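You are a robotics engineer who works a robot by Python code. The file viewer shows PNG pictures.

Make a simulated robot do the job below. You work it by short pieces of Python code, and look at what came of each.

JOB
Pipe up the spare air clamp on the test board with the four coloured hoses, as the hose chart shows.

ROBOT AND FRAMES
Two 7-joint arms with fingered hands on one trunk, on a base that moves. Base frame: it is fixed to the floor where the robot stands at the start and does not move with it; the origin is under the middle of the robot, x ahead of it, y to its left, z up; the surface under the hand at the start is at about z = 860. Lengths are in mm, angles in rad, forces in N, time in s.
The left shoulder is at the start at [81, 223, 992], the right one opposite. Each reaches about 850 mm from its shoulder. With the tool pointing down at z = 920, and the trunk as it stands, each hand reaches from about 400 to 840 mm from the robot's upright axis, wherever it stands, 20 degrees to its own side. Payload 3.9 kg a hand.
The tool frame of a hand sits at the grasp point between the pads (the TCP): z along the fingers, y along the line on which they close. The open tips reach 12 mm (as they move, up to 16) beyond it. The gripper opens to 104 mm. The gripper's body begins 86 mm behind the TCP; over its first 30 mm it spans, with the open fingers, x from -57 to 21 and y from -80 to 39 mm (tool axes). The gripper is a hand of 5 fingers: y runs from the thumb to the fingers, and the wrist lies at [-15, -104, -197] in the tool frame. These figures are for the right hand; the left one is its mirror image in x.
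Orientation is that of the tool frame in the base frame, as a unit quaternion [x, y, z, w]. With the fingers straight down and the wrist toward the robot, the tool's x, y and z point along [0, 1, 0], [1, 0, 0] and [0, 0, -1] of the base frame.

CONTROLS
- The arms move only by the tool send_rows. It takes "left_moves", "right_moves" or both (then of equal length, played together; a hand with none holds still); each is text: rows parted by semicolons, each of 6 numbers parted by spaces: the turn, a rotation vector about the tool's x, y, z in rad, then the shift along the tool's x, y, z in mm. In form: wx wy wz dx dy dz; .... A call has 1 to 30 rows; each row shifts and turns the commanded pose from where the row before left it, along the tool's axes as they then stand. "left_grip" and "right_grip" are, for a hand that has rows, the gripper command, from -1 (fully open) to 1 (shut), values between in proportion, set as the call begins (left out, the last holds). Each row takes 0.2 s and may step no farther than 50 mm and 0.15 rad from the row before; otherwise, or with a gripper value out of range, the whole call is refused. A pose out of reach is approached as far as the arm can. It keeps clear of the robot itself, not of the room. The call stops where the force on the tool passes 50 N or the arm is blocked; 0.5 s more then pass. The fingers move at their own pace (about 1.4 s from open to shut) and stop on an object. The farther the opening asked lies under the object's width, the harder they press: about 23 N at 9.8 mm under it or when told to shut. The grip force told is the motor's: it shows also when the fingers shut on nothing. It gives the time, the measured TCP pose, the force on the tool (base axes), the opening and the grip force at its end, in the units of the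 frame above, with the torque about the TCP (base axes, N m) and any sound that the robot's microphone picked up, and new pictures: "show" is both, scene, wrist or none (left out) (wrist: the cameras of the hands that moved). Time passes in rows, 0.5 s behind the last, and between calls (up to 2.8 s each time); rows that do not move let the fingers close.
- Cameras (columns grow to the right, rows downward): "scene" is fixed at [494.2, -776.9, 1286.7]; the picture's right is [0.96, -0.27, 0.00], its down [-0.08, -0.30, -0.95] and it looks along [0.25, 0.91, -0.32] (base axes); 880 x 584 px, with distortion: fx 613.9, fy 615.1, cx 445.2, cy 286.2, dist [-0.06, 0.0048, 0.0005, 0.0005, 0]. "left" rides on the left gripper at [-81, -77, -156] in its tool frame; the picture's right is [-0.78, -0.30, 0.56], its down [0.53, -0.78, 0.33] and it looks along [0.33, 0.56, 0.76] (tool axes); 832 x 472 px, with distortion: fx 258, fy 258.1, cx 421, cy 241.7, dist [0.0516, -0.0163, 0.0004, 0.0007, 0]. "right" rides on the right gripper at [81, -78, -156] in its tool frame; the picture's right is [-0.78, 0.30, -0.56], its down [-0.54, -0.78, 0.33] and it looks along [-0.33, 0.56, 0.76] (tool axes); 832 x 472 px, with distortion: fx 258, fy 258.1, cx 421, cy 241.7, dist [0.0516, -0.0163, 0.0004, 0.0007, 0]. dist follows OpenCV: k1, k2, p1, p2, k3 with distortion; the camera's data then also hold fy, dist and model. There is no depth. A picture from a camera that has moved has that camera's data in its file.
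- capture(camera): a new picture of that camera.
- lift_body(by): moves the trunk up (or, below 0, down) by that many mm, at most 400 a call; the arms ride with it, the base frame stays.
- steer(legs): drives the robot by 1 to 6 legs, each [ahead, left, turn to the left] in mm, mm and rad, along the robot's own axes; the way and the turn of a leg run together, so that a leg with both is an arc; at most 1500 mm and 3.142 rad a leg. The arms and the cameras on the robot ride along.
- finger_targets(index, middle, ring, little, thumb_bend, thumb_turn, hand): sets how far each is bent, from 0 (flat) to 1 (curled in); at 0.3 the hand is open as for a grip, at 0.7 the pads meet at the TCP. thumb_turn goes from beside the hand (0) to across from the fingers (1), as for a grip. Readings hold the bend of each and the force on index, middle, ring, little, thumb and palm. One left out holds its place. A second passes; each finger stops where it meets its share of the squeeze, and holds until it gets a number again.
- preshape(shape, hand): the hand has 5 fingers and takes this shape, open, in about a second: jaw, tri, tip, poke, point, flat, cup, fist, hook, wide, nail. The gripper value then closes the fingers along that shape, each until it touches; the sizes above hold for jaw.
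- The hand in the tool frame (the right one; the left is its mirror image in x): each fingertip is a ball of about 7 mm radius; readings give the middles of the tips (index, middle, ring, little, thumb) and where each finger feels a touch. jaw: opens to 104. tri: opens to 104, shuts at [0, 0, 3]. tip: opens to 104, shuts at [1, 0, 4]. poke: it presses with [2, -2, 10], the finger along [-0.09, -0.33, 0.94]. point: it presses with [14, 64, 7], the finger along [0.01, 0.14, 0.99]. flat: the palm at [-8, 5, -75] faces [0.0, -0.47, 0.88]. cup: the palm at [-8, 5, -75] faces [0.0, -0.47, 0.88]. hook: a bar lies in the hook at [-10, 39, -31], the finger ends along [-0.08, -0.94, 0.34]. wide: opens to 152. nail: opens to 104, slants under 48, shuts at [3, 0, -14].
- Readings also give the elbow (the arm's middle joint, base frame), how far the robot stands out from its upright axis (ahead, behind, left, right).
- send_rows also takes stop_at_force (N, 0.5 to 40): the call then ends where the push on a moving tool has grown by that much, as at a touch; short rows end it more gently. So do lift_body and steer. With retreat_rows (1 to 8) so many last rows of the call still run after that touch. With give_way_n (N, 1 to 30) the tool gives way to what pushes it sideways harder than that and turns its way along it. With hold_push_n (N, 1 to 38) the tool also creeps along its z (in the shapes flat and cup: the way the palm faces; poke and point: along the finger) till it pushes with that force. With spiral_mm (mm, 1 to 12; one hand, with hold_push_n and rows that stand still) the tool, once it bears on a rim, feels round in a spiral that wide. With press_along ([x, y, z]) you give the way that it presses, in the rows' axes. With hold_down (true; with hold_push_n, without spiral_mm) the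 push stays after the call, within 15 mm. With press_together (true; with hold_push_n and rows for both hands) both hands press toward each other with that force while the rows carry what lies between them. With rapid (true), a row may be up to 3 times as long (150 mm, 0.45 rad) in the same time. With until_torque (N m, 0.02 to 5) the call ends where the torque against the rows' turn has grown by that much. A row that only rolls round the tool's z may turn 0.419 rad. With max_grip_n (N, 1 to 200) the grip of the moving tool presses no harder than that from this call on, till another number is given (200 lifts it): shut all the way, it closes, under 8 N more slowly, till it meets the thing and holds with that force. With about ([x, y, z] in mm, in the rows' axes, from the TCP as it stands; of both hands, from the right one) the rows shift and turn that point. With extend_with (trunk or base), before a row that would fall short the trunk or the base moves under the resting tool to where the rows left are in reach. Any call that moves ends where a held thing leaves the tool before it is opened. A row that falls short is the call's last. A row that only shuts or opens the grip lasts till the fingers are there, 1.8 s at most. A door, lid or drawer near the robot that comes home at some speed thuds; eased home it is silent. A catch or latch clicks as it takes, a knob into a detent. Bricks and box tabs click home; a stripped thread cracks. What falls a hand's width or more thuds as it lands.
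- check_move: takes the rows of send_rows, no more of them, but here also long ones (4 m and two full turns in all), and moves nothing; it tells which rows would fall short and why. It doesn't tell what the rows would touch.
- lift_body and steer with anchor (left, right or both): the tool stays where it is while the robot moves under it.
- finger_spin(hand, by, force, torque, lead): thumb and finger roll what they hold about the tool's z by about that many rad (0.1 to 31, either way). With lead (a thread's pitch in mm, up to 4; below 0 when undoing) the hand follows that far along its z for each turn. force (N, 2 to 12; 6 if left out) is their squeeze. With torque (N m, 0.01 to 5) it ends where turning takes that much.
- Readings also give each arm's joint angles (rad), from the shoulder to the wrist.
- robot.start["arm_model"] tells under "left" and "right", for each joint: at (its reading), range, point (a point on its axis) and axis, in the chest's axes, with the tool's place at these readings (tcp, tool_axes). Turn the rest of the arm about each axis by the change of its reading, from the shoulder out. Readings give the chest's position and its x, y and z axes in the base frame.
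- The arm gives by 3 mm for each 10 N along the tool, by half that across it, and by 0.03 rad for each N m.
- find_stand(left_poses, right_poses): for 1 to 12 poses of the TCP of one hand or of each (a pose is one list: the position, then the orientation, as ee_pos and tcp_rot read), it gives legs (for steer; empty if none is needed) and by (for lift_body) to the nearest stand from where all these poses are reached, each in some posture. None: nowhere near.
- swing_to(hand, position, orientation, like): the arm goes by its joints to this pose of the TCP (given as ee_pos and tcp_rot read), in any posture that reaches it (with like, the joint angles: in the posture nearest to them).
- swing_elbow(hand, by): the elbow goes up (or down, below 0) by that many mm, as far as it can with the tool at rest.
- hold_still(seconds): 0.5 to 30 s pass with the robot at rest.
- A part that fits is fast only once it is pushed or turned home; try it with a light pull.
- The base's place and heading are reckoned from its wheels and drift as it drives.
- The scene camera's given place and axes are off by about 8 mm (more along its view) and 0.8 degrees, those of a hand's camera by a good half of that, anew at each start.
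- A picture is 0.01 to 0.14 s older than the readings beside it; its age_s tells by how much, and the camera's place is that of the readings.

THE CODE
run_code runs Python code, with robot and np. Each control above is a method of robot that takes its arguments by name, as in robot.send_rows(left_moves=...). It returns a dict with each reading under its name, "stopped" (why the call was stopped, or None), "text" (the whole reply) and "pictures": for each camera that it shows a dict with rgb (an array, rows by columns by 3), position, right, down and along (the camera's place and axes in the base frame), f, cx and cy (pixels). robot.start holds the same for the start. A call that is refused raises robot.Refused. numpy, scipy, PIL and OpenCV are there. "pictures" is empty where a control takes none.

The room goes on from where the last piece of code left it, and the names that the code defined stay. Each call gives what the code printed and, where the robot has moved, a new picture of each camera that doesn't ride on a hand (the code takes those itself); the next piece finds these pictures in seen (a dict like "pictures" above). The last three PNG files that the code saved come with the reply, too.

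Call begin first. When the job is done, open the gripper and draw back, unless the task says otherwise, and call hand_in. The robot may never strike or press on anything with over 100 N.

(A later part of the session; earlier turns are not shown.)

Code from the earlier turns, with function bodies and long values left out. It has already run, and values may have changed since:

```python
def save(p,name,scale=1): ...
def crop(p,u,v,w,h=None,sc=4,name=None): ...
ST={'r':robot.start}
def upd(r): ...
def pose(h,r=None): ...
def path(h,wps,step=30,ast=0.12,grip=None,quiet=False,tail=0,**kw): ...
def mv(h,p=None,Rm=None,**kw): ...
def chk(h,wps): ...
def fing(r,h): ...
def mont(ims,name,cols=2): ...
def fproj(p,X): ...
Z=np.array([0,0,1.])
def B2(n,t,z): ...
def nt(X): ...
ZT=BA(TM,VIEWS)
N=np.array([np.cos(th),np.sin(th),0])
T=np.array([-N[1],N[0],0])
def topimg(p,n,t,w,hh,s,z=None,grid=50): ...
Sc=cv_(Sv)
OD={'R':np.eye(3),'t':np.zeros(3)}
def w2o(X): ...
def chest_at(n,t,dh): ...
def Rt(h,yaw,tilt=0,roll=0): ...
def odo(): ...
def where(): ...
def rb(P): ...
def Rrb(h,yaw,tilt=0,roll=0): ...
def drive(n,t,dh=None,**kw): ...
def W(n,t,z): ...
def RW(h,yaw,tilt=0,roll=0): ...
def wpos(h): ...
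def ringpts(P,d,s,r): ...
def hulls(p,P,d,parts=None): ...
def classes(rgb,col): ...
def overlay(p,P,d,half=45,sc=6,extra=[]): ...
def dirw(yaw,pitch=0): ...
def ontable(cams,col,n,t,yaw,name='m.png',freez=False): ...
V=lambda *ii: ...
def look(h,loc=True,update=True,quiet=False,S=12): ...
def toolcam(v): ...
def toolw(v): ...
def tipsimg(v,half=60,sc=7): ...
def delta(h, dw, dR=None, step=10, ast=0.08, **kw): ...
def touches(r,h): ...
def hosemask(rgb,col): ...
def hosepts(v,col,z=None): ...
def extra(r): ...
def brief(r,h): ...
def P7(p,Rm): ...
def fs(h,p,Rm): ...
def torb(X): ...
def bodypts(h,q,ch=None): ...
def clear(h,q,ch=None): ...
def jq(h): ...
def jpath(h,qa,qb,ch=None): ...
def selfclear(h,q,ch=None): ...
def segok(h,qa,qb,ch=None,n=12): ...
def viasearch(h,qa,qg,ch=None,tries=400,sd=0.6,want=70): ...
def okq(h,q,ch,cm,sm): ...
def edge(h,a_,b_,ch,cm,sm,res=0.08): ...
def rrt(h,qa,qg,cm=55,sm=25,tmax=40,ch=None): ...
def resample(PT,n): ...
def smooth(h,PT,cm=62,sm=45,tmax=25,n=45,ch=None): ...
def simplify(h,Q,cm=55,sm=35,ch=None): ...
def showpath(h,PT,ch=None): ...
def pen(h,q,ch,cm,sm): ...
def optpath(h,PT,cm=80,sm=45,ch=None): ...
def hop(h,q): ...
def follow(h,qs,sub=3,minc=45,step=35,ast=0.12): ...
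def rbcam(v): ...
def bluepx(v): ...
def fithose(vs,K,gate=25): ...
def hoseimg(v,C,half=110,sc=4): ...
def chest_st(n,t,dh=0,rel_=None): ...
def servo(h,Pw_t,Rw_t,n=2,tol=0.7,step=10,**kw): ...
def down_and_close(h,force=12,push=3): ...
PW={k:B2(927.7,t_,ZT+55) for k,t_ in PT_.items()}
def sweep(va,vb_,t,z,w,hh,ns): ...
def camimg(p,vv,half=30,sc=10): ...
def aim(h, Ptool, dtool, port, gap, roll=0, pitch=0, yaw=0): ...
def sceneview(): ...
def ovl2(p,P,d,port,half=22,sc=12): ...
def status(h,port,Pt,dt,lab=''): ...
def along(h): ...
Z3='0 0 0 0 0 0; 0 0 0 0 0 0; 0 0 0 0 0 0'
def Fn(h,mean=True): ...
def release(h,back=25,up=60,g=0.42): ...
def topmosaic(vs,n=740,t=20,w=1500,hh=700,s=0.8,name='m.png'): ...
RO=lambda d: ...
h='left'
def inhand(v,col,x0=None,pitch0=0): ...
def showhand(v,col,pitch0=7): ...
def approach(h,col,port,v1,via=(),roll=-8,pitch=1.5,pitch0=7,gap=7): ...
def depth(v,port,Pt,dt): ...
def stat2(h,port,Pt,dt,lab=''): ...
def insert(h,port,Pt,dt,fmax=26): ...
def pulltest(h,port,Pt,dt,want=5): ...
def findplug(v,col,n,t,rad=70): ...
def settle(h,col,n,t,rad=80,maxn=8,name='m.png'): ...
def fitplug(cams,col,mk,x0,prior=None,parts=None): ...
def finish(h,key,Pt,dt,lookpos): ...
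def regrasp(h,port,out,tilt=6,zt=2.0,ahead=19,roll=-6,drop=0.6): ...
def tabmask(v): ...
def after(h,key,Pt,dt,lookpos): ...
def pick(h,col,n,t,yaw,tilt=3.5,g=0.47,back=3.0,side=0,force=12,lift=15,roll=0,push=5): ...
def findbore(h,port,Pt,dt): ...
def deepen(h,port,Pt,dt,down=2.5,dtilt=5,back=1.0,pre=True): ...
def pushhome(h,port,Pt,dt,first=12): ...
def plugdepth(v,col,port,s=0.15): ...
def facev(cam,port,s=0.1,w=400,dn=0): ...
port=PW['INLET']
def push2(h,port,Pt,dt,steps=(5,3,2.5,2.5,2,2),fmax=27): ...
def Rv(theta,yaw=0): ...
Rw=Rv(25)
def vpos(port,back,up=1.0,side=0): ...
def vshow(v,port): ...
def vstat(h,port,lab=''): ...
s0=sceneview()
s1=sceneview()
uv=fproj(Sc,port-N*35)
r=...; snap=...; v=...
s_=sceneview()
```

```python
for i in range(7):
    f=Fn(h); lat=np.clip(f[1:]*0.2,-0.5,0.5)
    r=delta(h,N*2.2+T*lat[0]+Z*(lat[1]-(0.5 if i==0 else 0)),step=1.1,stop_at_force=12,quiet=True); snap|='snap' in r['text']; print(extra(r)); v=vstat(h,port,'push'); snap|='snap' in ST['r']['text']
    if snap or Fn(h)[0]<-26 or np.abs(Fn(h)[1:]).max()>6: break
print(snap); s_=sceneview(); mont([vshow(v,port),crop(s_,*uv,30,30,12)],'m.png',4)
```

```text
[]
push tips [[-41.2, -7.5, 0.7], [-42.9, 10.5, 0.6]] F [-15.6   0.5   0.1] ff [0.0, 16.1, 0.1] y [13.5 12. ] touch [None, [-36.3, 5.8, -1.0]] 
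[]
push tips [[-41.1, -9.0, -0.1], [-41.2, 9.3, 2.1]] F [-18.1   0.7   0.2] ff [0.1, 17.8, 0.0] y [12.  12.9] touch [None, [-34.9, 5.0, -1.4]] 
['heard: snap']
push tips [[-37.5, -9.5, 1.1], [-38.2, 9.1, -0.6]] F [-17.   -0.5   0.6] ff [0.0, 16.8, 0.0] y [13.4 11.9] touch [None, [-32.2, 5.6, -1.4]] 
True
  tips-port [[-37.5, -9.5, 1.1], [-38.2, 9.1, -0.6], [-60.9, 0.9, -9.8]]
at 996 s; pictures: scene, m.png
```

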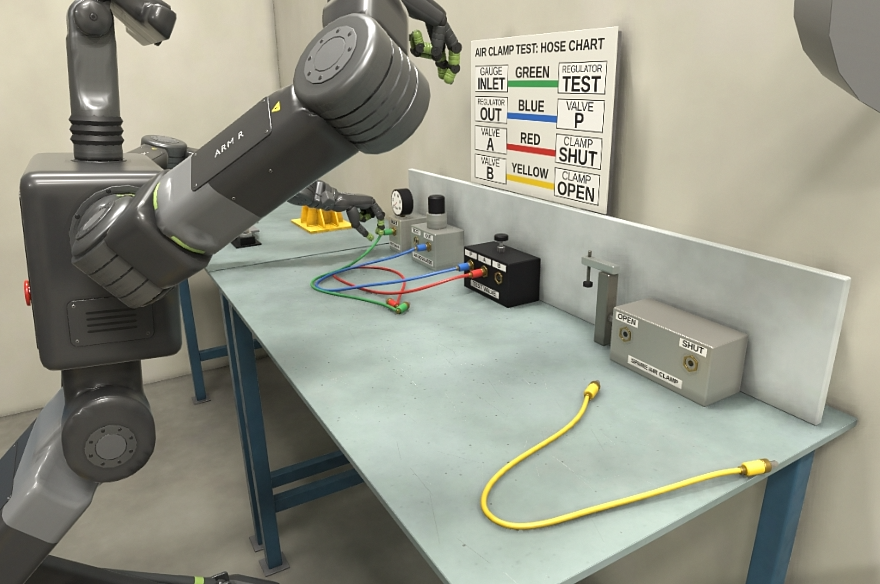

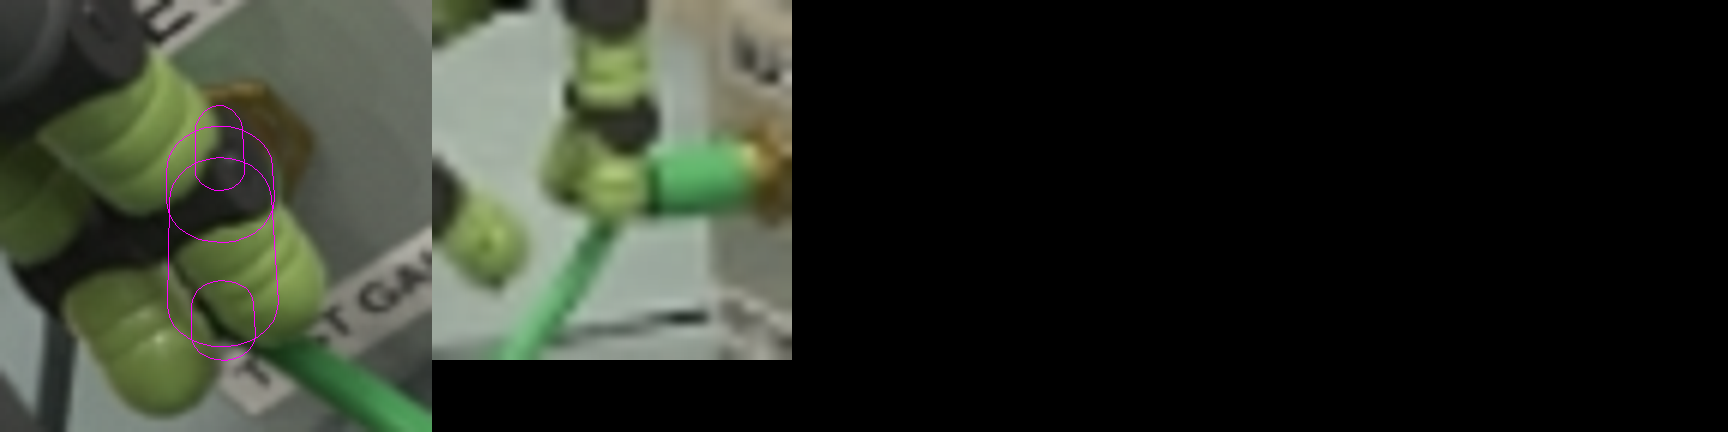

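```python
p,Rm=pose(h); r=path(h,[(p+OD['R'].T@(-N*14+Z*1),None),(p+OD['R'].T@(-N*25+Z*45),None)],step=6,stop_at_force=25)
r=mv(h,W(850,500,975),RW(h,-25,10),grip=0.5,step=20,tail=1); v=look(h); s_=sceneview()
a=[plugdepth(v,'green',port),crop(s_,*fproj(Sc,port-N*15),40,40,10)]
print(chk(h,[(W(720,230,1000),RW(h,-70,0))])['text'])
r=mv(h,W(720,230,1000),RW(h,-70,0),step=30,tail=1); print(extra(r)); v2=look(h,S=20); save(v2,'l.png'); mont(a,'m.png',3)
```

```text
left t 1001.3 w-pos [859.6 508.8 961.4] F(ntz) [0.1 1.  0.8] w 12.2 gf 0.1 
left t 1004.1 w-pos [850.7 500.4 974.1] F(ntz) [ 1.5 -0.7  0. ] w 25.3 gf 0.1 
locate n 17 shift [-4.58  0.96] yaw deg 0.46 noise [-0.02  0.    0.67  0.05  0.12  0.02] res px 0.13
every row is in reach
left fingertips at the last pose, as now bent (base frame): [[650.0, 427.0, 997.0], [640.0, 441.0, 997.0], [608.0, 438.0, 1056.0], [601.0, 446.0, 1063.0], [612.0, 410.0, 998.0]]
every row is in reach
left fingertips at the last pose, as now bent (base frame): [[650.0, 427.0, 997.0], [640.0, 441.0, 997.0], [608.0, 438.0, 1056.0], [601.0, 446.0, 1063.0], [612.0, 410.0, 998.0]]
left t 1010.0 w-pos [ 722.   228.8 1001.8] F(ntz) [-0.5 -1.   0.2] w 25.4 gf 0.1 
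[]
locate n 85 shift [3.49 0.43] yaw deg 0.27 noise [ 0.02  0.    0.03 -0.29  0.03  0.01] res px 0.09
at 1011 s; pictures: scene, l.png, m.png
```

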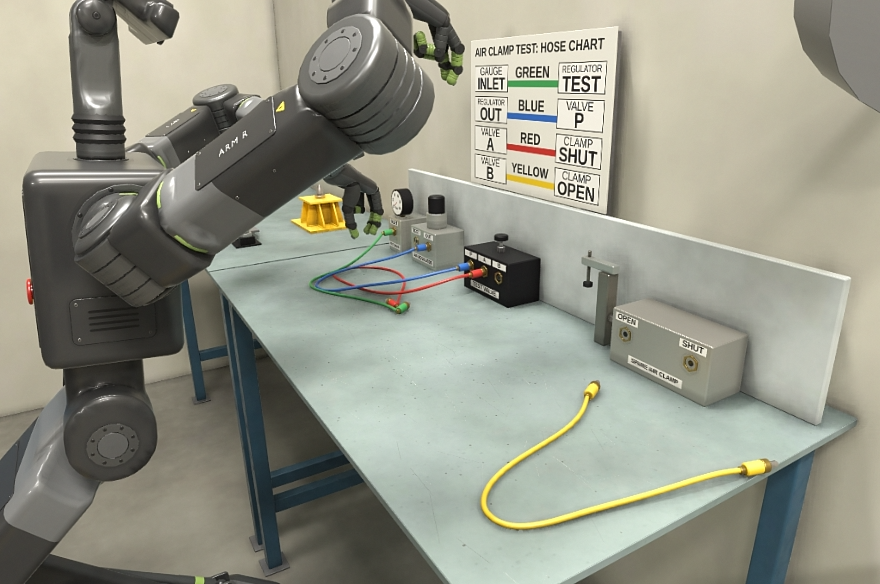

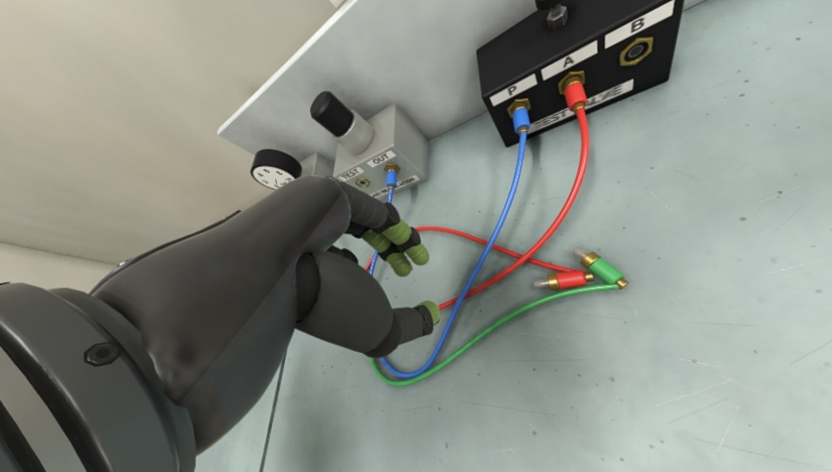

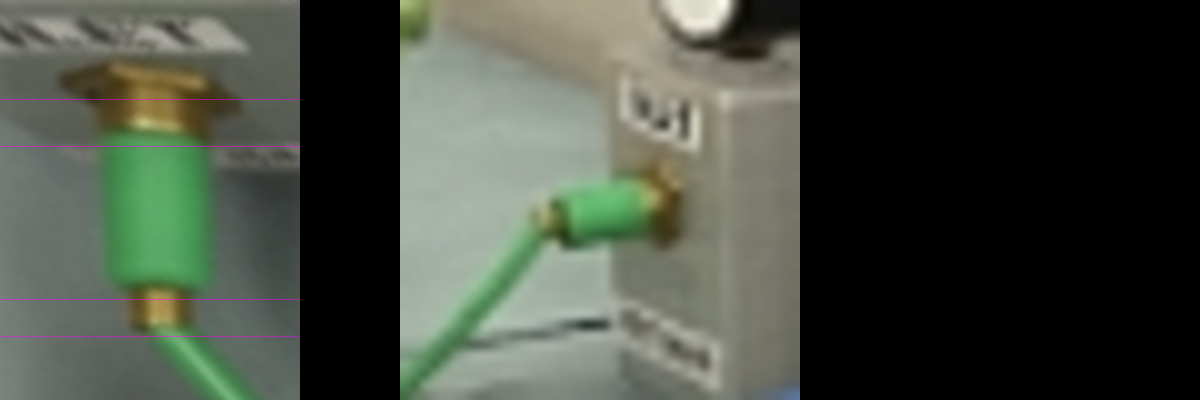

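```python
a=topimg(v2['w'],740,120,800,640,0.25,grid=20); a.save('t.png'); topmosaic([v2,v],n=740,t=280,w=1100,hh=750,s=0.6,name='m.png')
print(findplug(v2,'green',750,85,60),findplug(v2,'red',745,130,50))
```

```text
(np.float64(749.9846424882057), np.float64(117.89891717117376), np.float64(50.719042191255284)) (np.float64(746.4349325906588), np.float64(146.55474214102503), np.float64(101.62832388062914))
at 1011 s; pictures: t.png, m.png
```

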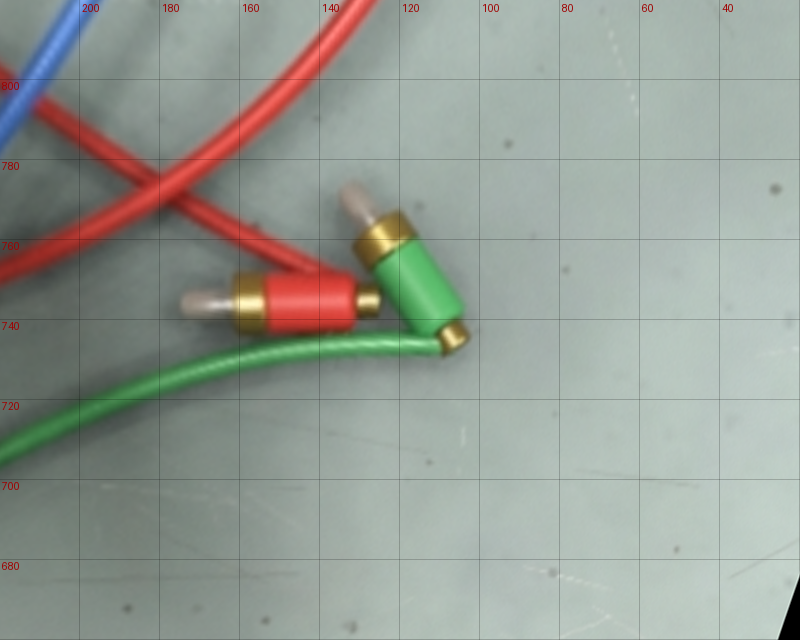

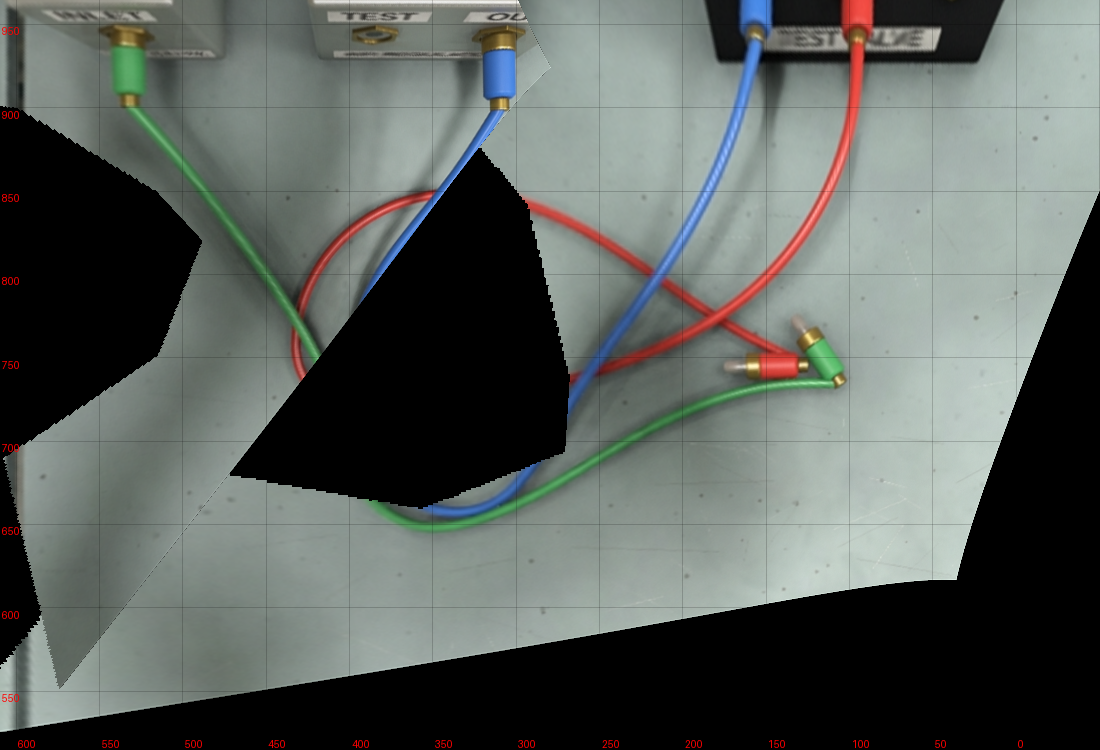

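```python
r=upd(robot.preshape(shape='poke',hand=h)); fing(r,h)
tip=np.array(r[h+'_fingertips'][0]); Rw=Rv(15,-10)
def fp(n,t,z): return B2(n,t,ZT+z)-Rw@tip
r=mv(h,w2o(fp(766,143,45)),OD['R'].T@Rw,step=20,tail=1); print(extra(r))
v=servo(h,fp(766,143,28),Rw); fing(ST['r'],h); save(v,'l.png')
im=topimg(v['w'],750,125,600,480,0.25,grid=20); im.save('t.png'); print(findplug(v,'green',750,115,40))
```

```text
tips [[-1.8, 2.5, 3.9], [9.3, -3.2, -41.7], [24.8, -8.5, -49.7], [38.0, -9.4, -56.7], [-9.9, 0.3, -38.8]] bend [0.71, 0.9, 0.91, 0.93, 1.0, 0.94] ff [0.1, 0.0, 0.0, 0.1, 0.0, 0.0] w 0.1
left t 1016.7 w-pos [760.7 146.2 910.3] F(ntz) [0.6 0.6 1. ] w 0.1 gf 0.0 
[]
servo err ntz [ 0.3 -0.   0.1]
  tips [[-1.7, 1.4, 2.5], [10.2, -3.1, -47.2], [25.5, -6.7, -54.1], [37.0, -8.7, -61.0], [-6.4, -2.6, -40.5]] bend [0.71, 0.93, 0.95, 0.96, 1.0, 1.0] ff [0.1, 0.0, 0.0, 0.1, 0.0, 0.0] w 0.1
(np.float64(750.3486764829453), np.float64(118.45458447351886), np.float64(31.500493791636934))
at 1022 s; pictures: scene, l.png, t.png
```

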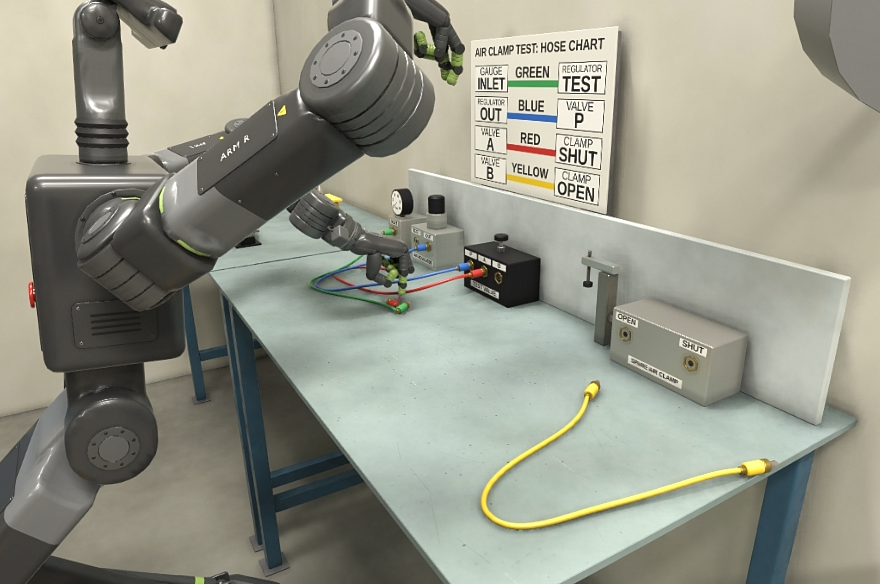

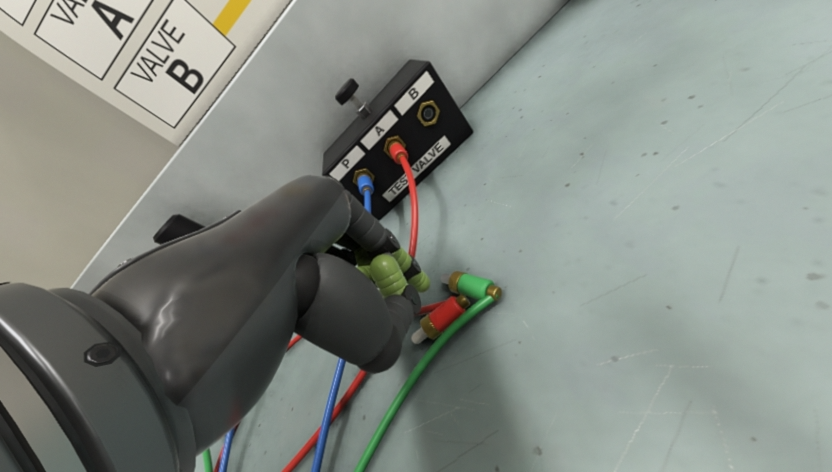

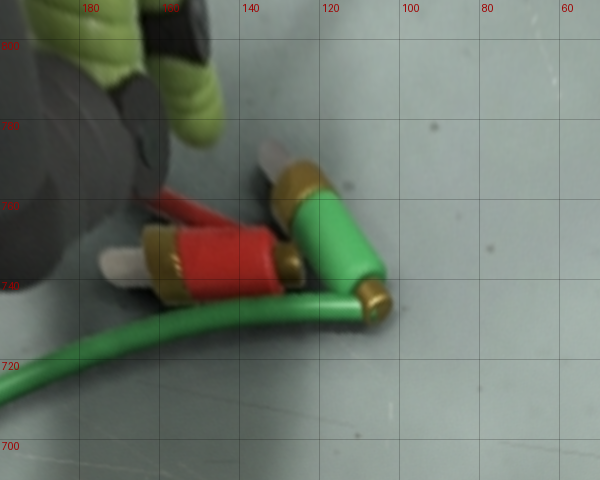

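```python
tip=np.array(ST['r'][h+'_fingertips'][0])
r=mv(h,w2o(fp(765,142,9.5)),step=3,stop_at_force=3); print(extra(r))
Ro=OD['R'].T@Rw
wp=[(760,128),(762,112),(758,96),(748,82),(732,70),(716,62)]
r=path(h,[(w2o(fp(n_,t_,9.5)),None) for n_,t_ in wp],step=4,stop_at_force=5); print(extra(r))
r=delta(h,Z*45+N*5+T*8,step=8,tail=1); v=look(h,quiet=True); save(v,'l.png')
topimg(v['w'],730,100,700,560,0.3,grid=20).save('t.png')
```

```text
left t 1025.8 w-pos [763.4 145.3 874. ] F(ntz) [-0.2  1.1  0.1] w 0.1 gf 0.1 
[]
left t 1032.4 w-pos [716.2  62.  874.2] F(ntz) [ 0.2  0.4 -0.8] w 0.1 gf 0.1 
[]
left t 1034.3 w-pos [719.8  69.9 919.6] F(ntz) [-0.3  0.6  0.2] w 0.1 gf 0.0
at 1035 s; pictures: scene, l.png, t.png
```

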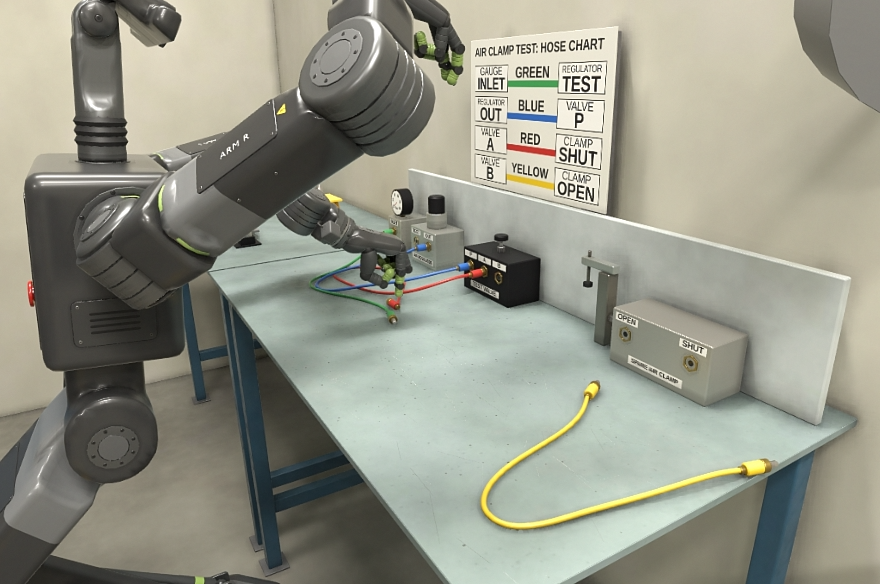

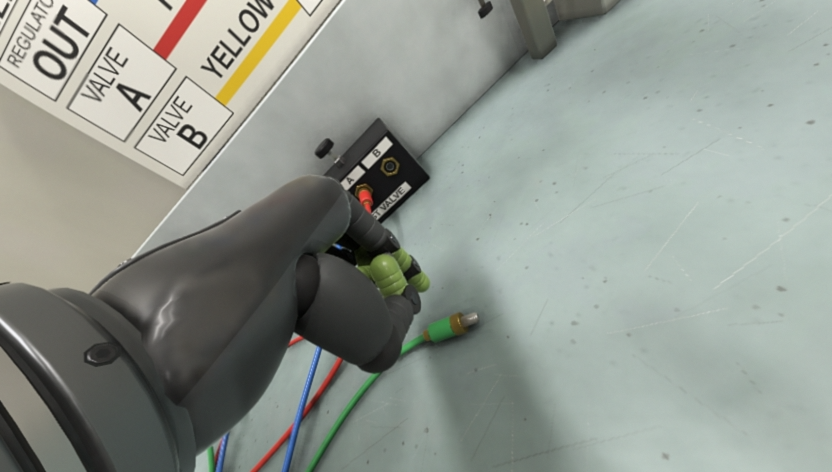

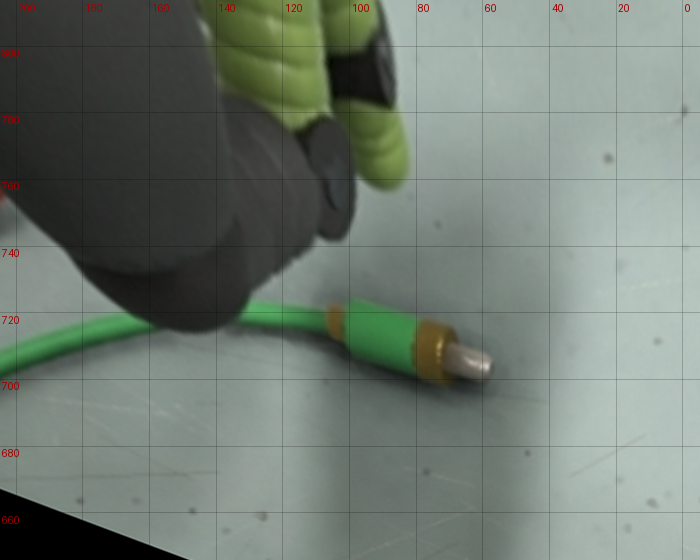

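```python
r=delta(h,Z*25,step=15,quiet=True); r=upd(robot.preshape(shape='tri',hand=h))
r=mv(h,W(712,90,ZT+70),RW(h,-105,0.3),grip=0.52,step=15,tail=1); print(extra(r))
v,e=settle(h,'green',712,87,50); print(e,jq(h))
port=PW['TEST']
via=[(W(725,130,ZT+65),RW(h,-85,0.3)),(W(775,270,ZT+80),RW(h,-40,1)),(W(835,375,ZT+75),RW(h,-5,2,-6))]
c=chk(h,[(W(e[0],e[1],ZT+8),RW(h,e[2],0.3))]+via+[(W(905,391,ZT+54),RW(h,0,2.5,-8))])
```

```text
left t 1041.6 w-pos [713.1  90.3 933.3] F(ntz) [ 0.4 -0.3 -0.7] w 24.2 gf 0.1 
[]
settled after 1 [ 712.7   87.5 -106. ]
green centre n,t [712.35  84.99] yaw -107.0 
(np.float64(712.351726540065), np.float64(84.99203555956169), np.float64(-106.95415144326253)) [ 1.92  0.46 -1.78  2.05  1.07 -1.23  1.46]
every row is in reach
left fingertips at the last pose, as now bent (base frame): [[760.0, 649.0, 911.0], [743.0, 644.0, 911.0], [731.0, 622.0, 972.0], [720.0, 618.0, 978.0], [763.0, 610.0, 917.0]]
at 1047 s; pictures: scene, m.png
```

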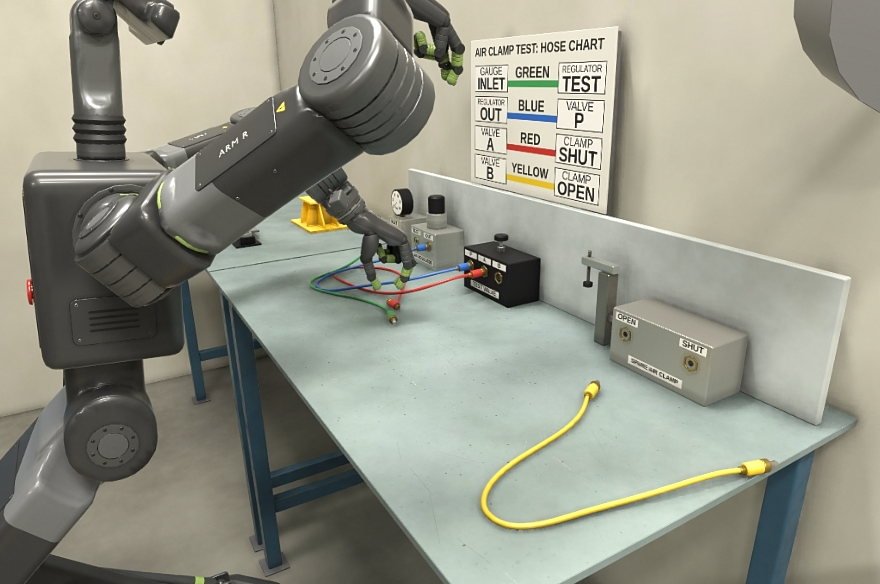

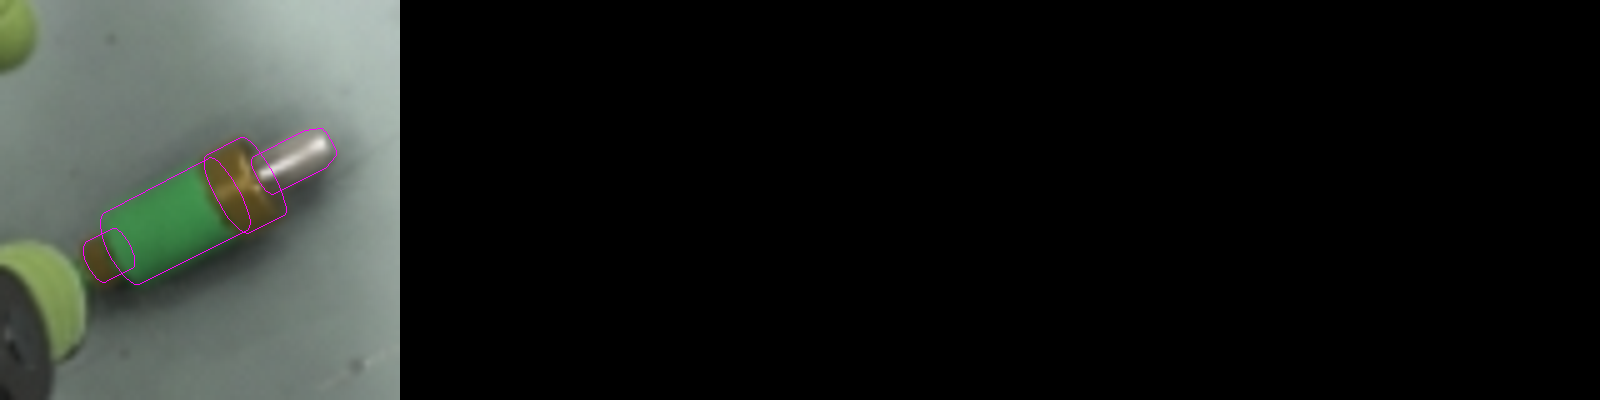

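```python
PW['TEST']=B2(927.7,390.5,ZT+54.6); port=PW['TEST']
v0,v1=pick(h,'green',*e,tilt=0.3,back=4,g=0.52,force=10,push=4,lift=15)
mont([crop(v0,425,280,80,80,5),showhand(v1,'green',0.3),crop(v1,425,280,80,80,5)],'m.png',3)
```

```text
left t 1050.3 w-pos [715.8  89.1 907.1] F(ntz) [-0.  -0.4  0.2] w 25.6 gf 0.1 
servo err ntz [ 0.4 -0.1  0.2]
left t 1057.2 w-pos [714.3  88.7 871.7] F(ntz) [-0.5 -0.6  1. ] w 25.6 gf 0.1 ["stopped in row 11 (left hand): the force on the tool changed by as much as was asked; the commanded pose now lies on the row's line, as far along as the tool got"]
  down ff [1.4, 0.1, 0.1, 0.0, 3.1, 0.0] [714.31  88.62 871.5 ]
  tips [[-8.2, 9.5, 4.3], [8.6, 10.5, 4.3], [23.7, -6.4, -63.2], [36.7, -6.5, -68.9], [0.1, -15.0, 4.5]] bend [0.68, 0.68, 1.0, 1.0, 0.66, 1.0] ff [5.2, 4.8, 0.0, 0.0, 15.6, 0.0] w 6.6
   left_touch [[-7.4, 3.7, 4.1], [9.7, 4.2, 4.2], None, None, [-0.2, -13.4, 6.9]]
left t 1062.2 w-pos [714.   87.7 884.7] F(ntz) [-0.1 -0.7 -0.7] w 6.3 gf 9.5 
  tips [[-8.2, 9.5, 4.3], [8.6, 10.5, 4.3], [24.5, -3.9, -65.9], [36.8, -5.3, -70.2], [-0.6, -14.7, 3.4]] bend [0.68, 0.68, 1.0, 1.0, 0.66, 1.0] ff [5.9, 5.2, 0.0, 0.0, 11.0, 0.0] w 6.3
   left_touch [[-9.3, 4.8, 3.9], [10.2, 5.1, 4.4], None, None, [1.1, -9.6, 4.3]]
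  inhand ahead 19.4 y -2.4 z 2.9 yaw -2.8 pitch 2.5 tip [-32.31  -4.     4.36]
at 1063 s; pictures: scene, m.png
```

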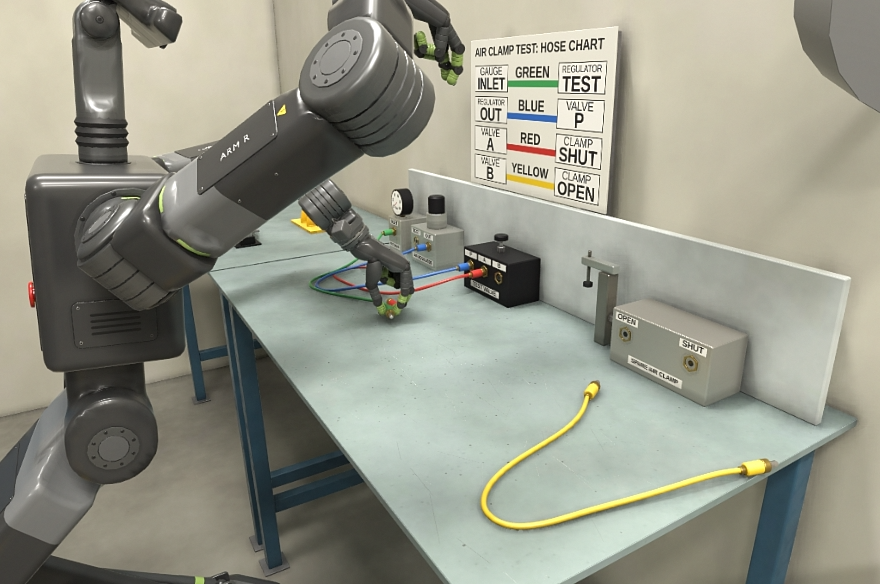

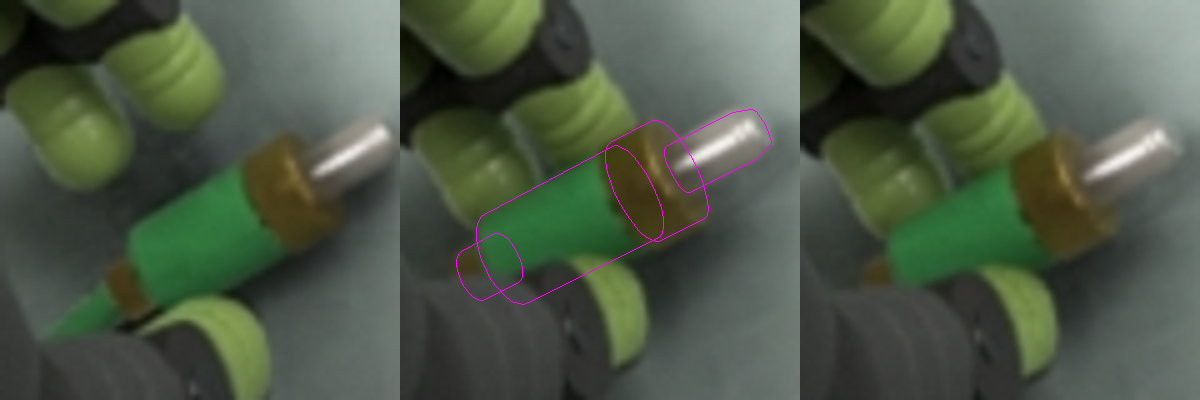

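```python
res=approach(h,'green',port,v1,via=via,pitch0=0.3,pitch=2.0,roll=-8)
if res: Pt,dt=res
touches(ST['r'],h); print(Fn(h))
```

```text
left t 1072.4 w-pos [865.9 393.  924.2] F(ntz) [-1.1 -0.1 -0.9] w 6.2 gf 10.4 
locate: too few 2
  inhand ahead 18.9 y -3.0 z 3.3 yaw -2.5 pitch 1.5 tip [-31.85  -4.4    4.15]
   left_touch [[-7.8, 5.2, 3.8], [8.5, 4.9, 4.0], None, None, [0.6, -10.5, 4.0]]
locate: too few 2
locate: too few 2
locate: too few 3
servo err ntz [-0.   1.3  0.6]
[ 1.8   0.5  -1.78  1.02  1.29 -1.73  2.12] cam [ 962.  339. 1079.]
  inhand ahead 18.7 y -3.0 z 3.3 yaw -2.3 pitch 1.4 tip [-31.69  -4.32   4.06]
   left_touch [[-8.5, 3.7, 3.8], [9.3, 4.3, 4.3], None, None, [0.6, -10.7, 4.5]]
[ 0.05 -0.06 -0.66]
at 1079 s; pictures: scene, m.png
```

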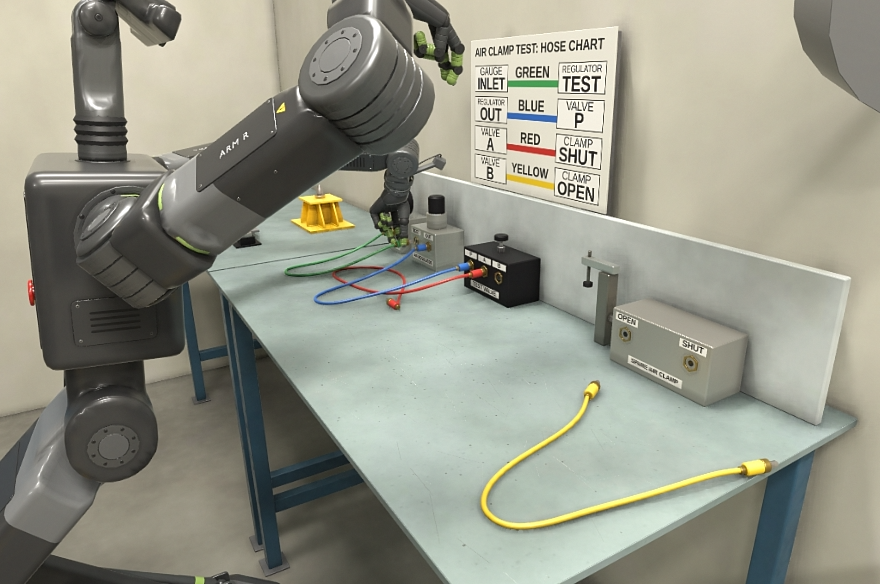

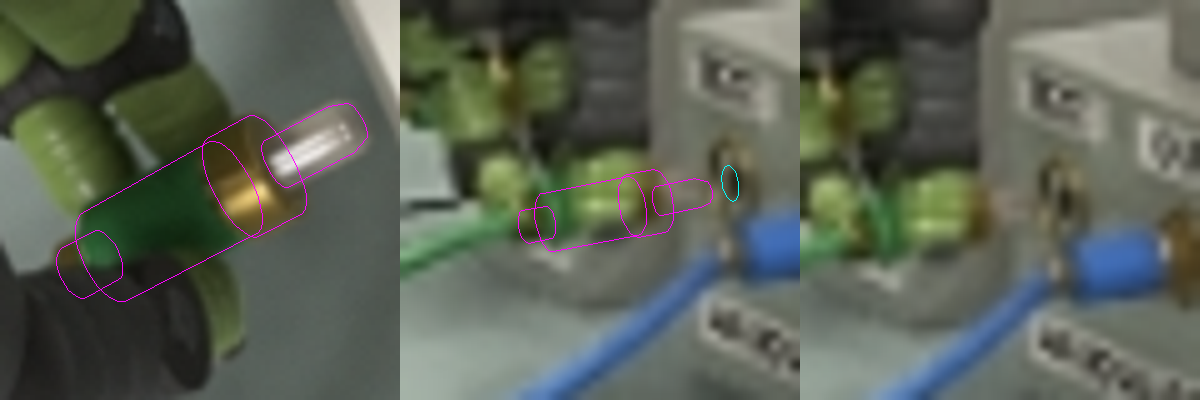

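```python
OD['t']=OD['t']-N*4.5-T*0.3
r=delta(h,N*20+T*0.8+Z*0.3,step=1.5,stop_at_force=4,quiet=True); print(extra(r)); v=stat2(h,port,Pt,dt,'touch')
if depth(v,port,Pt,dt)<5.0:
    r=upd(robot.send_rows(**{h+'_moves':Z3},hold_push_n=9,spiral_mm=3.5,press_along=along(h),max_grip_n=14)); print(extra(r)); v=stat2(h,port,Pt,dt,'spiral')
r=ST['r']; fing(r,h); touches(r,h); save(v,'l.png')
mont([crop(v,425,280,80,80,5),crop(sceneview(),*fproj(Sc,port-N*15),40,40,10)],'m.png',3)
```

```text
left t 1083.9 w-pos [896.  394.8 917.7] F(ntz) [ 0.1  0.2 -0.5] w 6.4 gf 9.7 ["stopped in row 11 (left hand): the force on the tool changed by as much as was asked; the commanded pose now lies on the row's line, as far along as the tool got"]
["stopped in row 11 (left hand): the force on the tool changed by as much as was asked; the commanded pose now lies on the row's line, as far along as the tool got"]
locate: too few 2
touch tip-port [-0.5  0.6 -0.3] F [-0.9 -0.2 -1.4] T [0.01, 0.04, 0.0] ff [5.8, 5.0, 10.0, 0.0] camn 968 
['the left tool went since the first touch: [3.9, -0.6, -0.4]']
locate: too few 1
spiral tip-port [ 7.  -0.2 -1. ] F [-9.5  1.4  1.7] T [0.02, -0.01, 0.01] ff [9.5, 7.7, 14.1, 0.0] camn 977 
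  tips [[-9.8, 9.4, 3.9], [7.4, 9.4, 3.9], [24.5, -3.9, -65.9], [36.8, -5.3, -70.2], [-0.8, -14.9, 4.3]] bend [0.68, 0.68, 1.0, 1.0, 0.67, 1.0] ff [9.5, 7.7, 0.0, 0.0, 14.1, 0.0] w 5.8
   left_touch [[-10.6, 4.9, 3.7], [8.2, 5.4, 3.8], None, None, [-0.3, -9.9, 3.7]]
at 1104 s; pictures: scene, l.png, m.png
```

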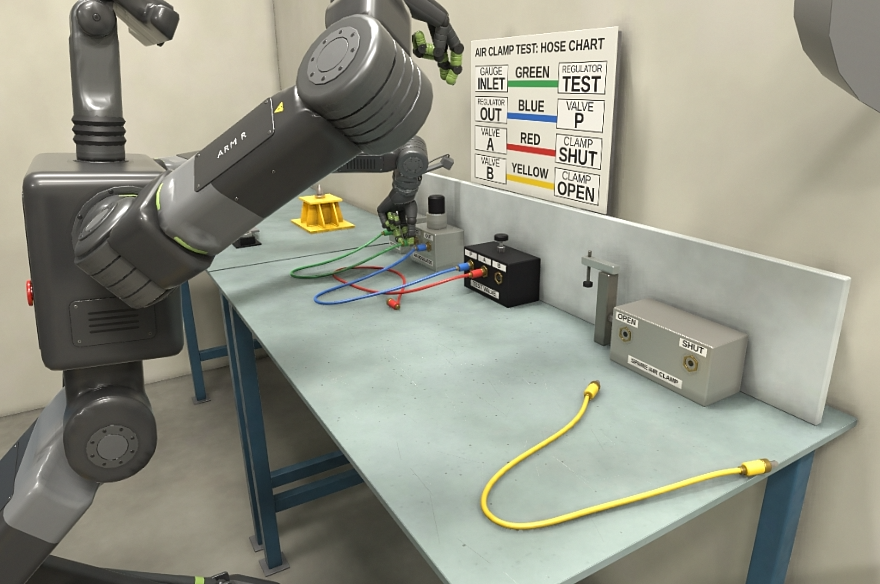

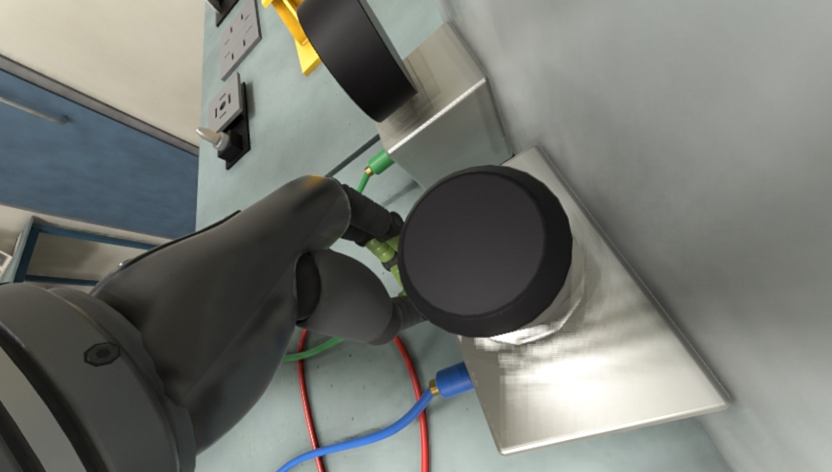

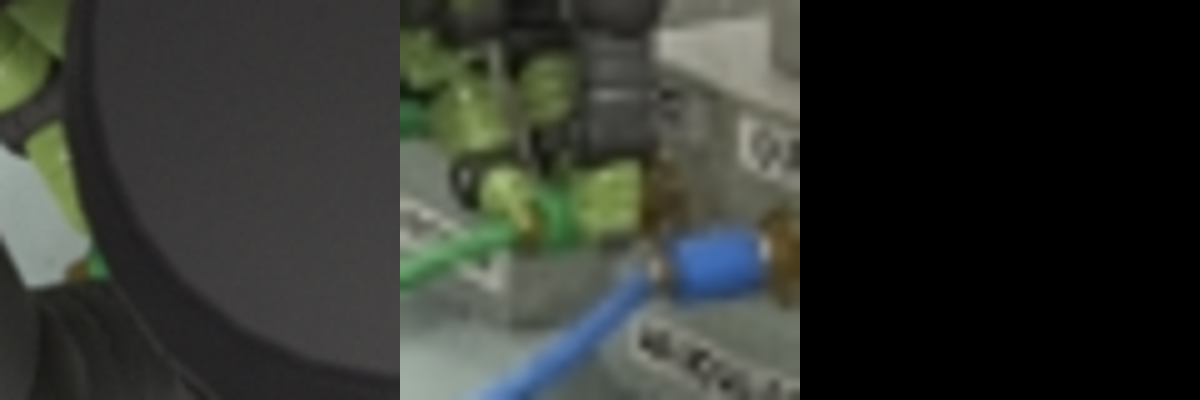

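```python
def push2(h,port,Pt,dt,steps=(3.5,2.5,2.5,2,2),fmax=25):
    snap=False; flast=0
    for i,L_ in enumerate(steps):
        f=Fn(h); lat=np.clip(f[1:]*0.25,-0.7,0.7)
        r=delta(h,N*L_+T*lat[0]+Z*lat[1],step=1.2,stop_at_force=16,max_grip_n=23,quiet=True); snap|='snap' in r['text']
        if extra(r): print(extra(r))
        v=stat2(h,port,Pt,dt,'push'); snap|='snap' in ST['r']['text']; tc=ST['r'].get(h+'_touch'); print('     ',tc)
        ff=ST['r'][h+'_finger forces']; f=Fn(h)
        if snap or f[0]<-fmax or ff[4]<14 or ff[1]<3 or abs(f[2])>5 or (i>1 and f[0]>flast-0.5): break
        flast=f[0]
    print('SNAP' if snap else 'no snap'); return snap,v
snap,v=push2(h,port,Pt,dt)
mont([crop(v,425,280,80,80,5),crop(sceneview(),*fproj(Sc,port-N*15),40,40,10)],'m.png',3)
```

```text
locate: too few 1
push tip-port [10.6 -0.5 -0.9] F [-11.8   2.5   0.3] T [0.02, 0.08, 0.06] ff [13.2, 13.0, 22.8, 0.0] camn 981 
      [[-8.2, 4.8, 4.2], [7.6, 5.9, 4.5], None, None, [1.2, -9.3, 3.9]]
locate: too few 1
push tip-port [11.   0.1  0.1] F [-14.3   0.5   0.6] T [0.03, 0.01, -0.03] ff [13.6, 11.9, 23.0, 0.0] camn 982 
      [[-7.3, 4.9, 4.3], [9.2, 5.8, 3.9], None, None, [1.7, -8.9, 3.7]]
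['heard: snap']
locate: too few 1
push tip-port [15.2  1.1 -0.4] F [-12.2   0.4   0.4] T [0.0, -0.01, -0.06] ff [13.6, 12.0, 23.0, 0.0] camn 986 
      [[-8.1, 5.2, 4.3], [9.1, 6.8, 4.6], None, None, [1.5, -9.0, 4.1]]
SNAP
at 1114 s; pictures: scene, m.png
```

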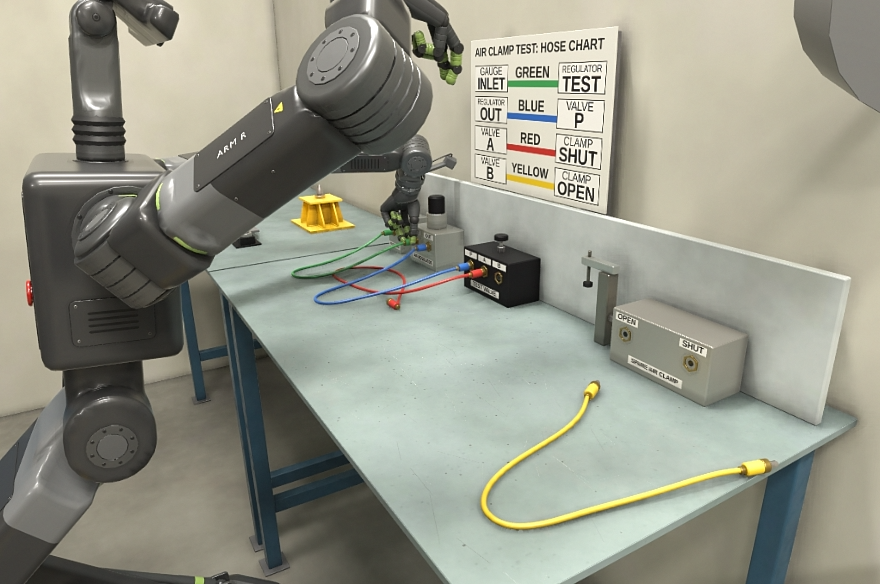

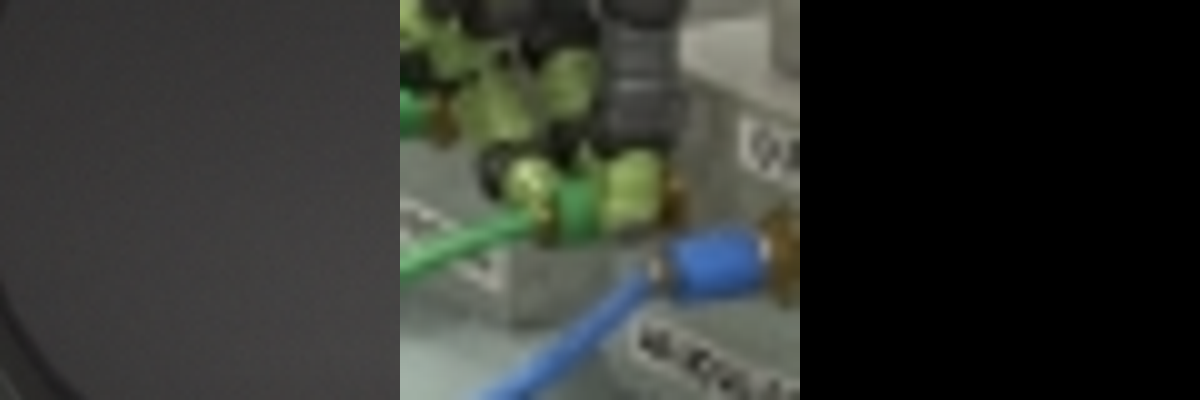

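```python
v=after(h,'TEST',Pt,dt,(W(810,390,1000),RW(h,-35,5)))
r=mv(h,W(740,330,1060),RW(h,-60,0),step=25,tail=1); v2=look(h)
r=mv(h,W(720,200,1040),RW(h,-70,0),step=25,tail=1); v3=look(h)
topmosaic([v,v2,v3],n=740,t=280,w=1100,hh=750,s=0.6,name='t.png')
```

```text
locate: too few 1
pull tip-port [10.  -1.2  0.1] F [-10.5   1.5   0.5] T [-0.01, 0.08, 0.09] ff [12.9, 18.7, 22.3, 0.0] camn 981 
locate: too few 1
pull tip-port [ 7.9 -0.5 -0.3] F [-1.5  2.1  0.5] T [0.02, 0.01, 0.08] ff [12.9, 15.2, 21.9, 0.1] camn 978 
locate: too few 1
pull tip-port [ 7.8 -0.3 -1. ] F [ 5.2  1.6 -0.6] T [-0.03, 0.01, 0.05] ff [12.6, 12.1, 21.7, 0.1] camn 977 
left t 1125.2 w-pos [902.4 392.4 918.5] F(ntz) [ 0.1  0.2 -0.2] w 30.6 gf 0.0 
left t 1129.2 w-pos [851.5 392.7 979. ] F(ntz) [ 0.3  0.1 -0.2] w 30.6 gf 0.1 
left t 1131.3 w-pos [ 809.4  390.  1000. ] F(ntz) [-0.1 -0.8  0.7] w 30.6 gf 0.0 
locate n 24 shift [3.15 0.32] yaw deg -0.05 noise [ 0.02  0.    0.8  -0.05 -0.06 -0.  ] res px 0.11
left t 1135.2 w-pos [ 742.2  330.7 1060. ] F(ntz) [-0.5  0.9  0. ] w 30.6 gf 0.2 
locate n 44 shift [-0.3  -0.15] yaw deg 0.04 noise [-0.   -0.    0.55  0.29  0.11  0.  ] res px 0.10
left t 1138.5 w-pos [ 718.4  200.2 1039.3] F(ntz) [-0.5  0.   0.9] w 30.6 gf 0.1 
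locate n 107 shift [1.83 0.97] yaw deg 0.00 noise [ 0.01  0.   -0.15 -0.05  0.34  0.  ] res px 0.07
at 1139 s; pictures: scene, m.png, l.png, t.png
```

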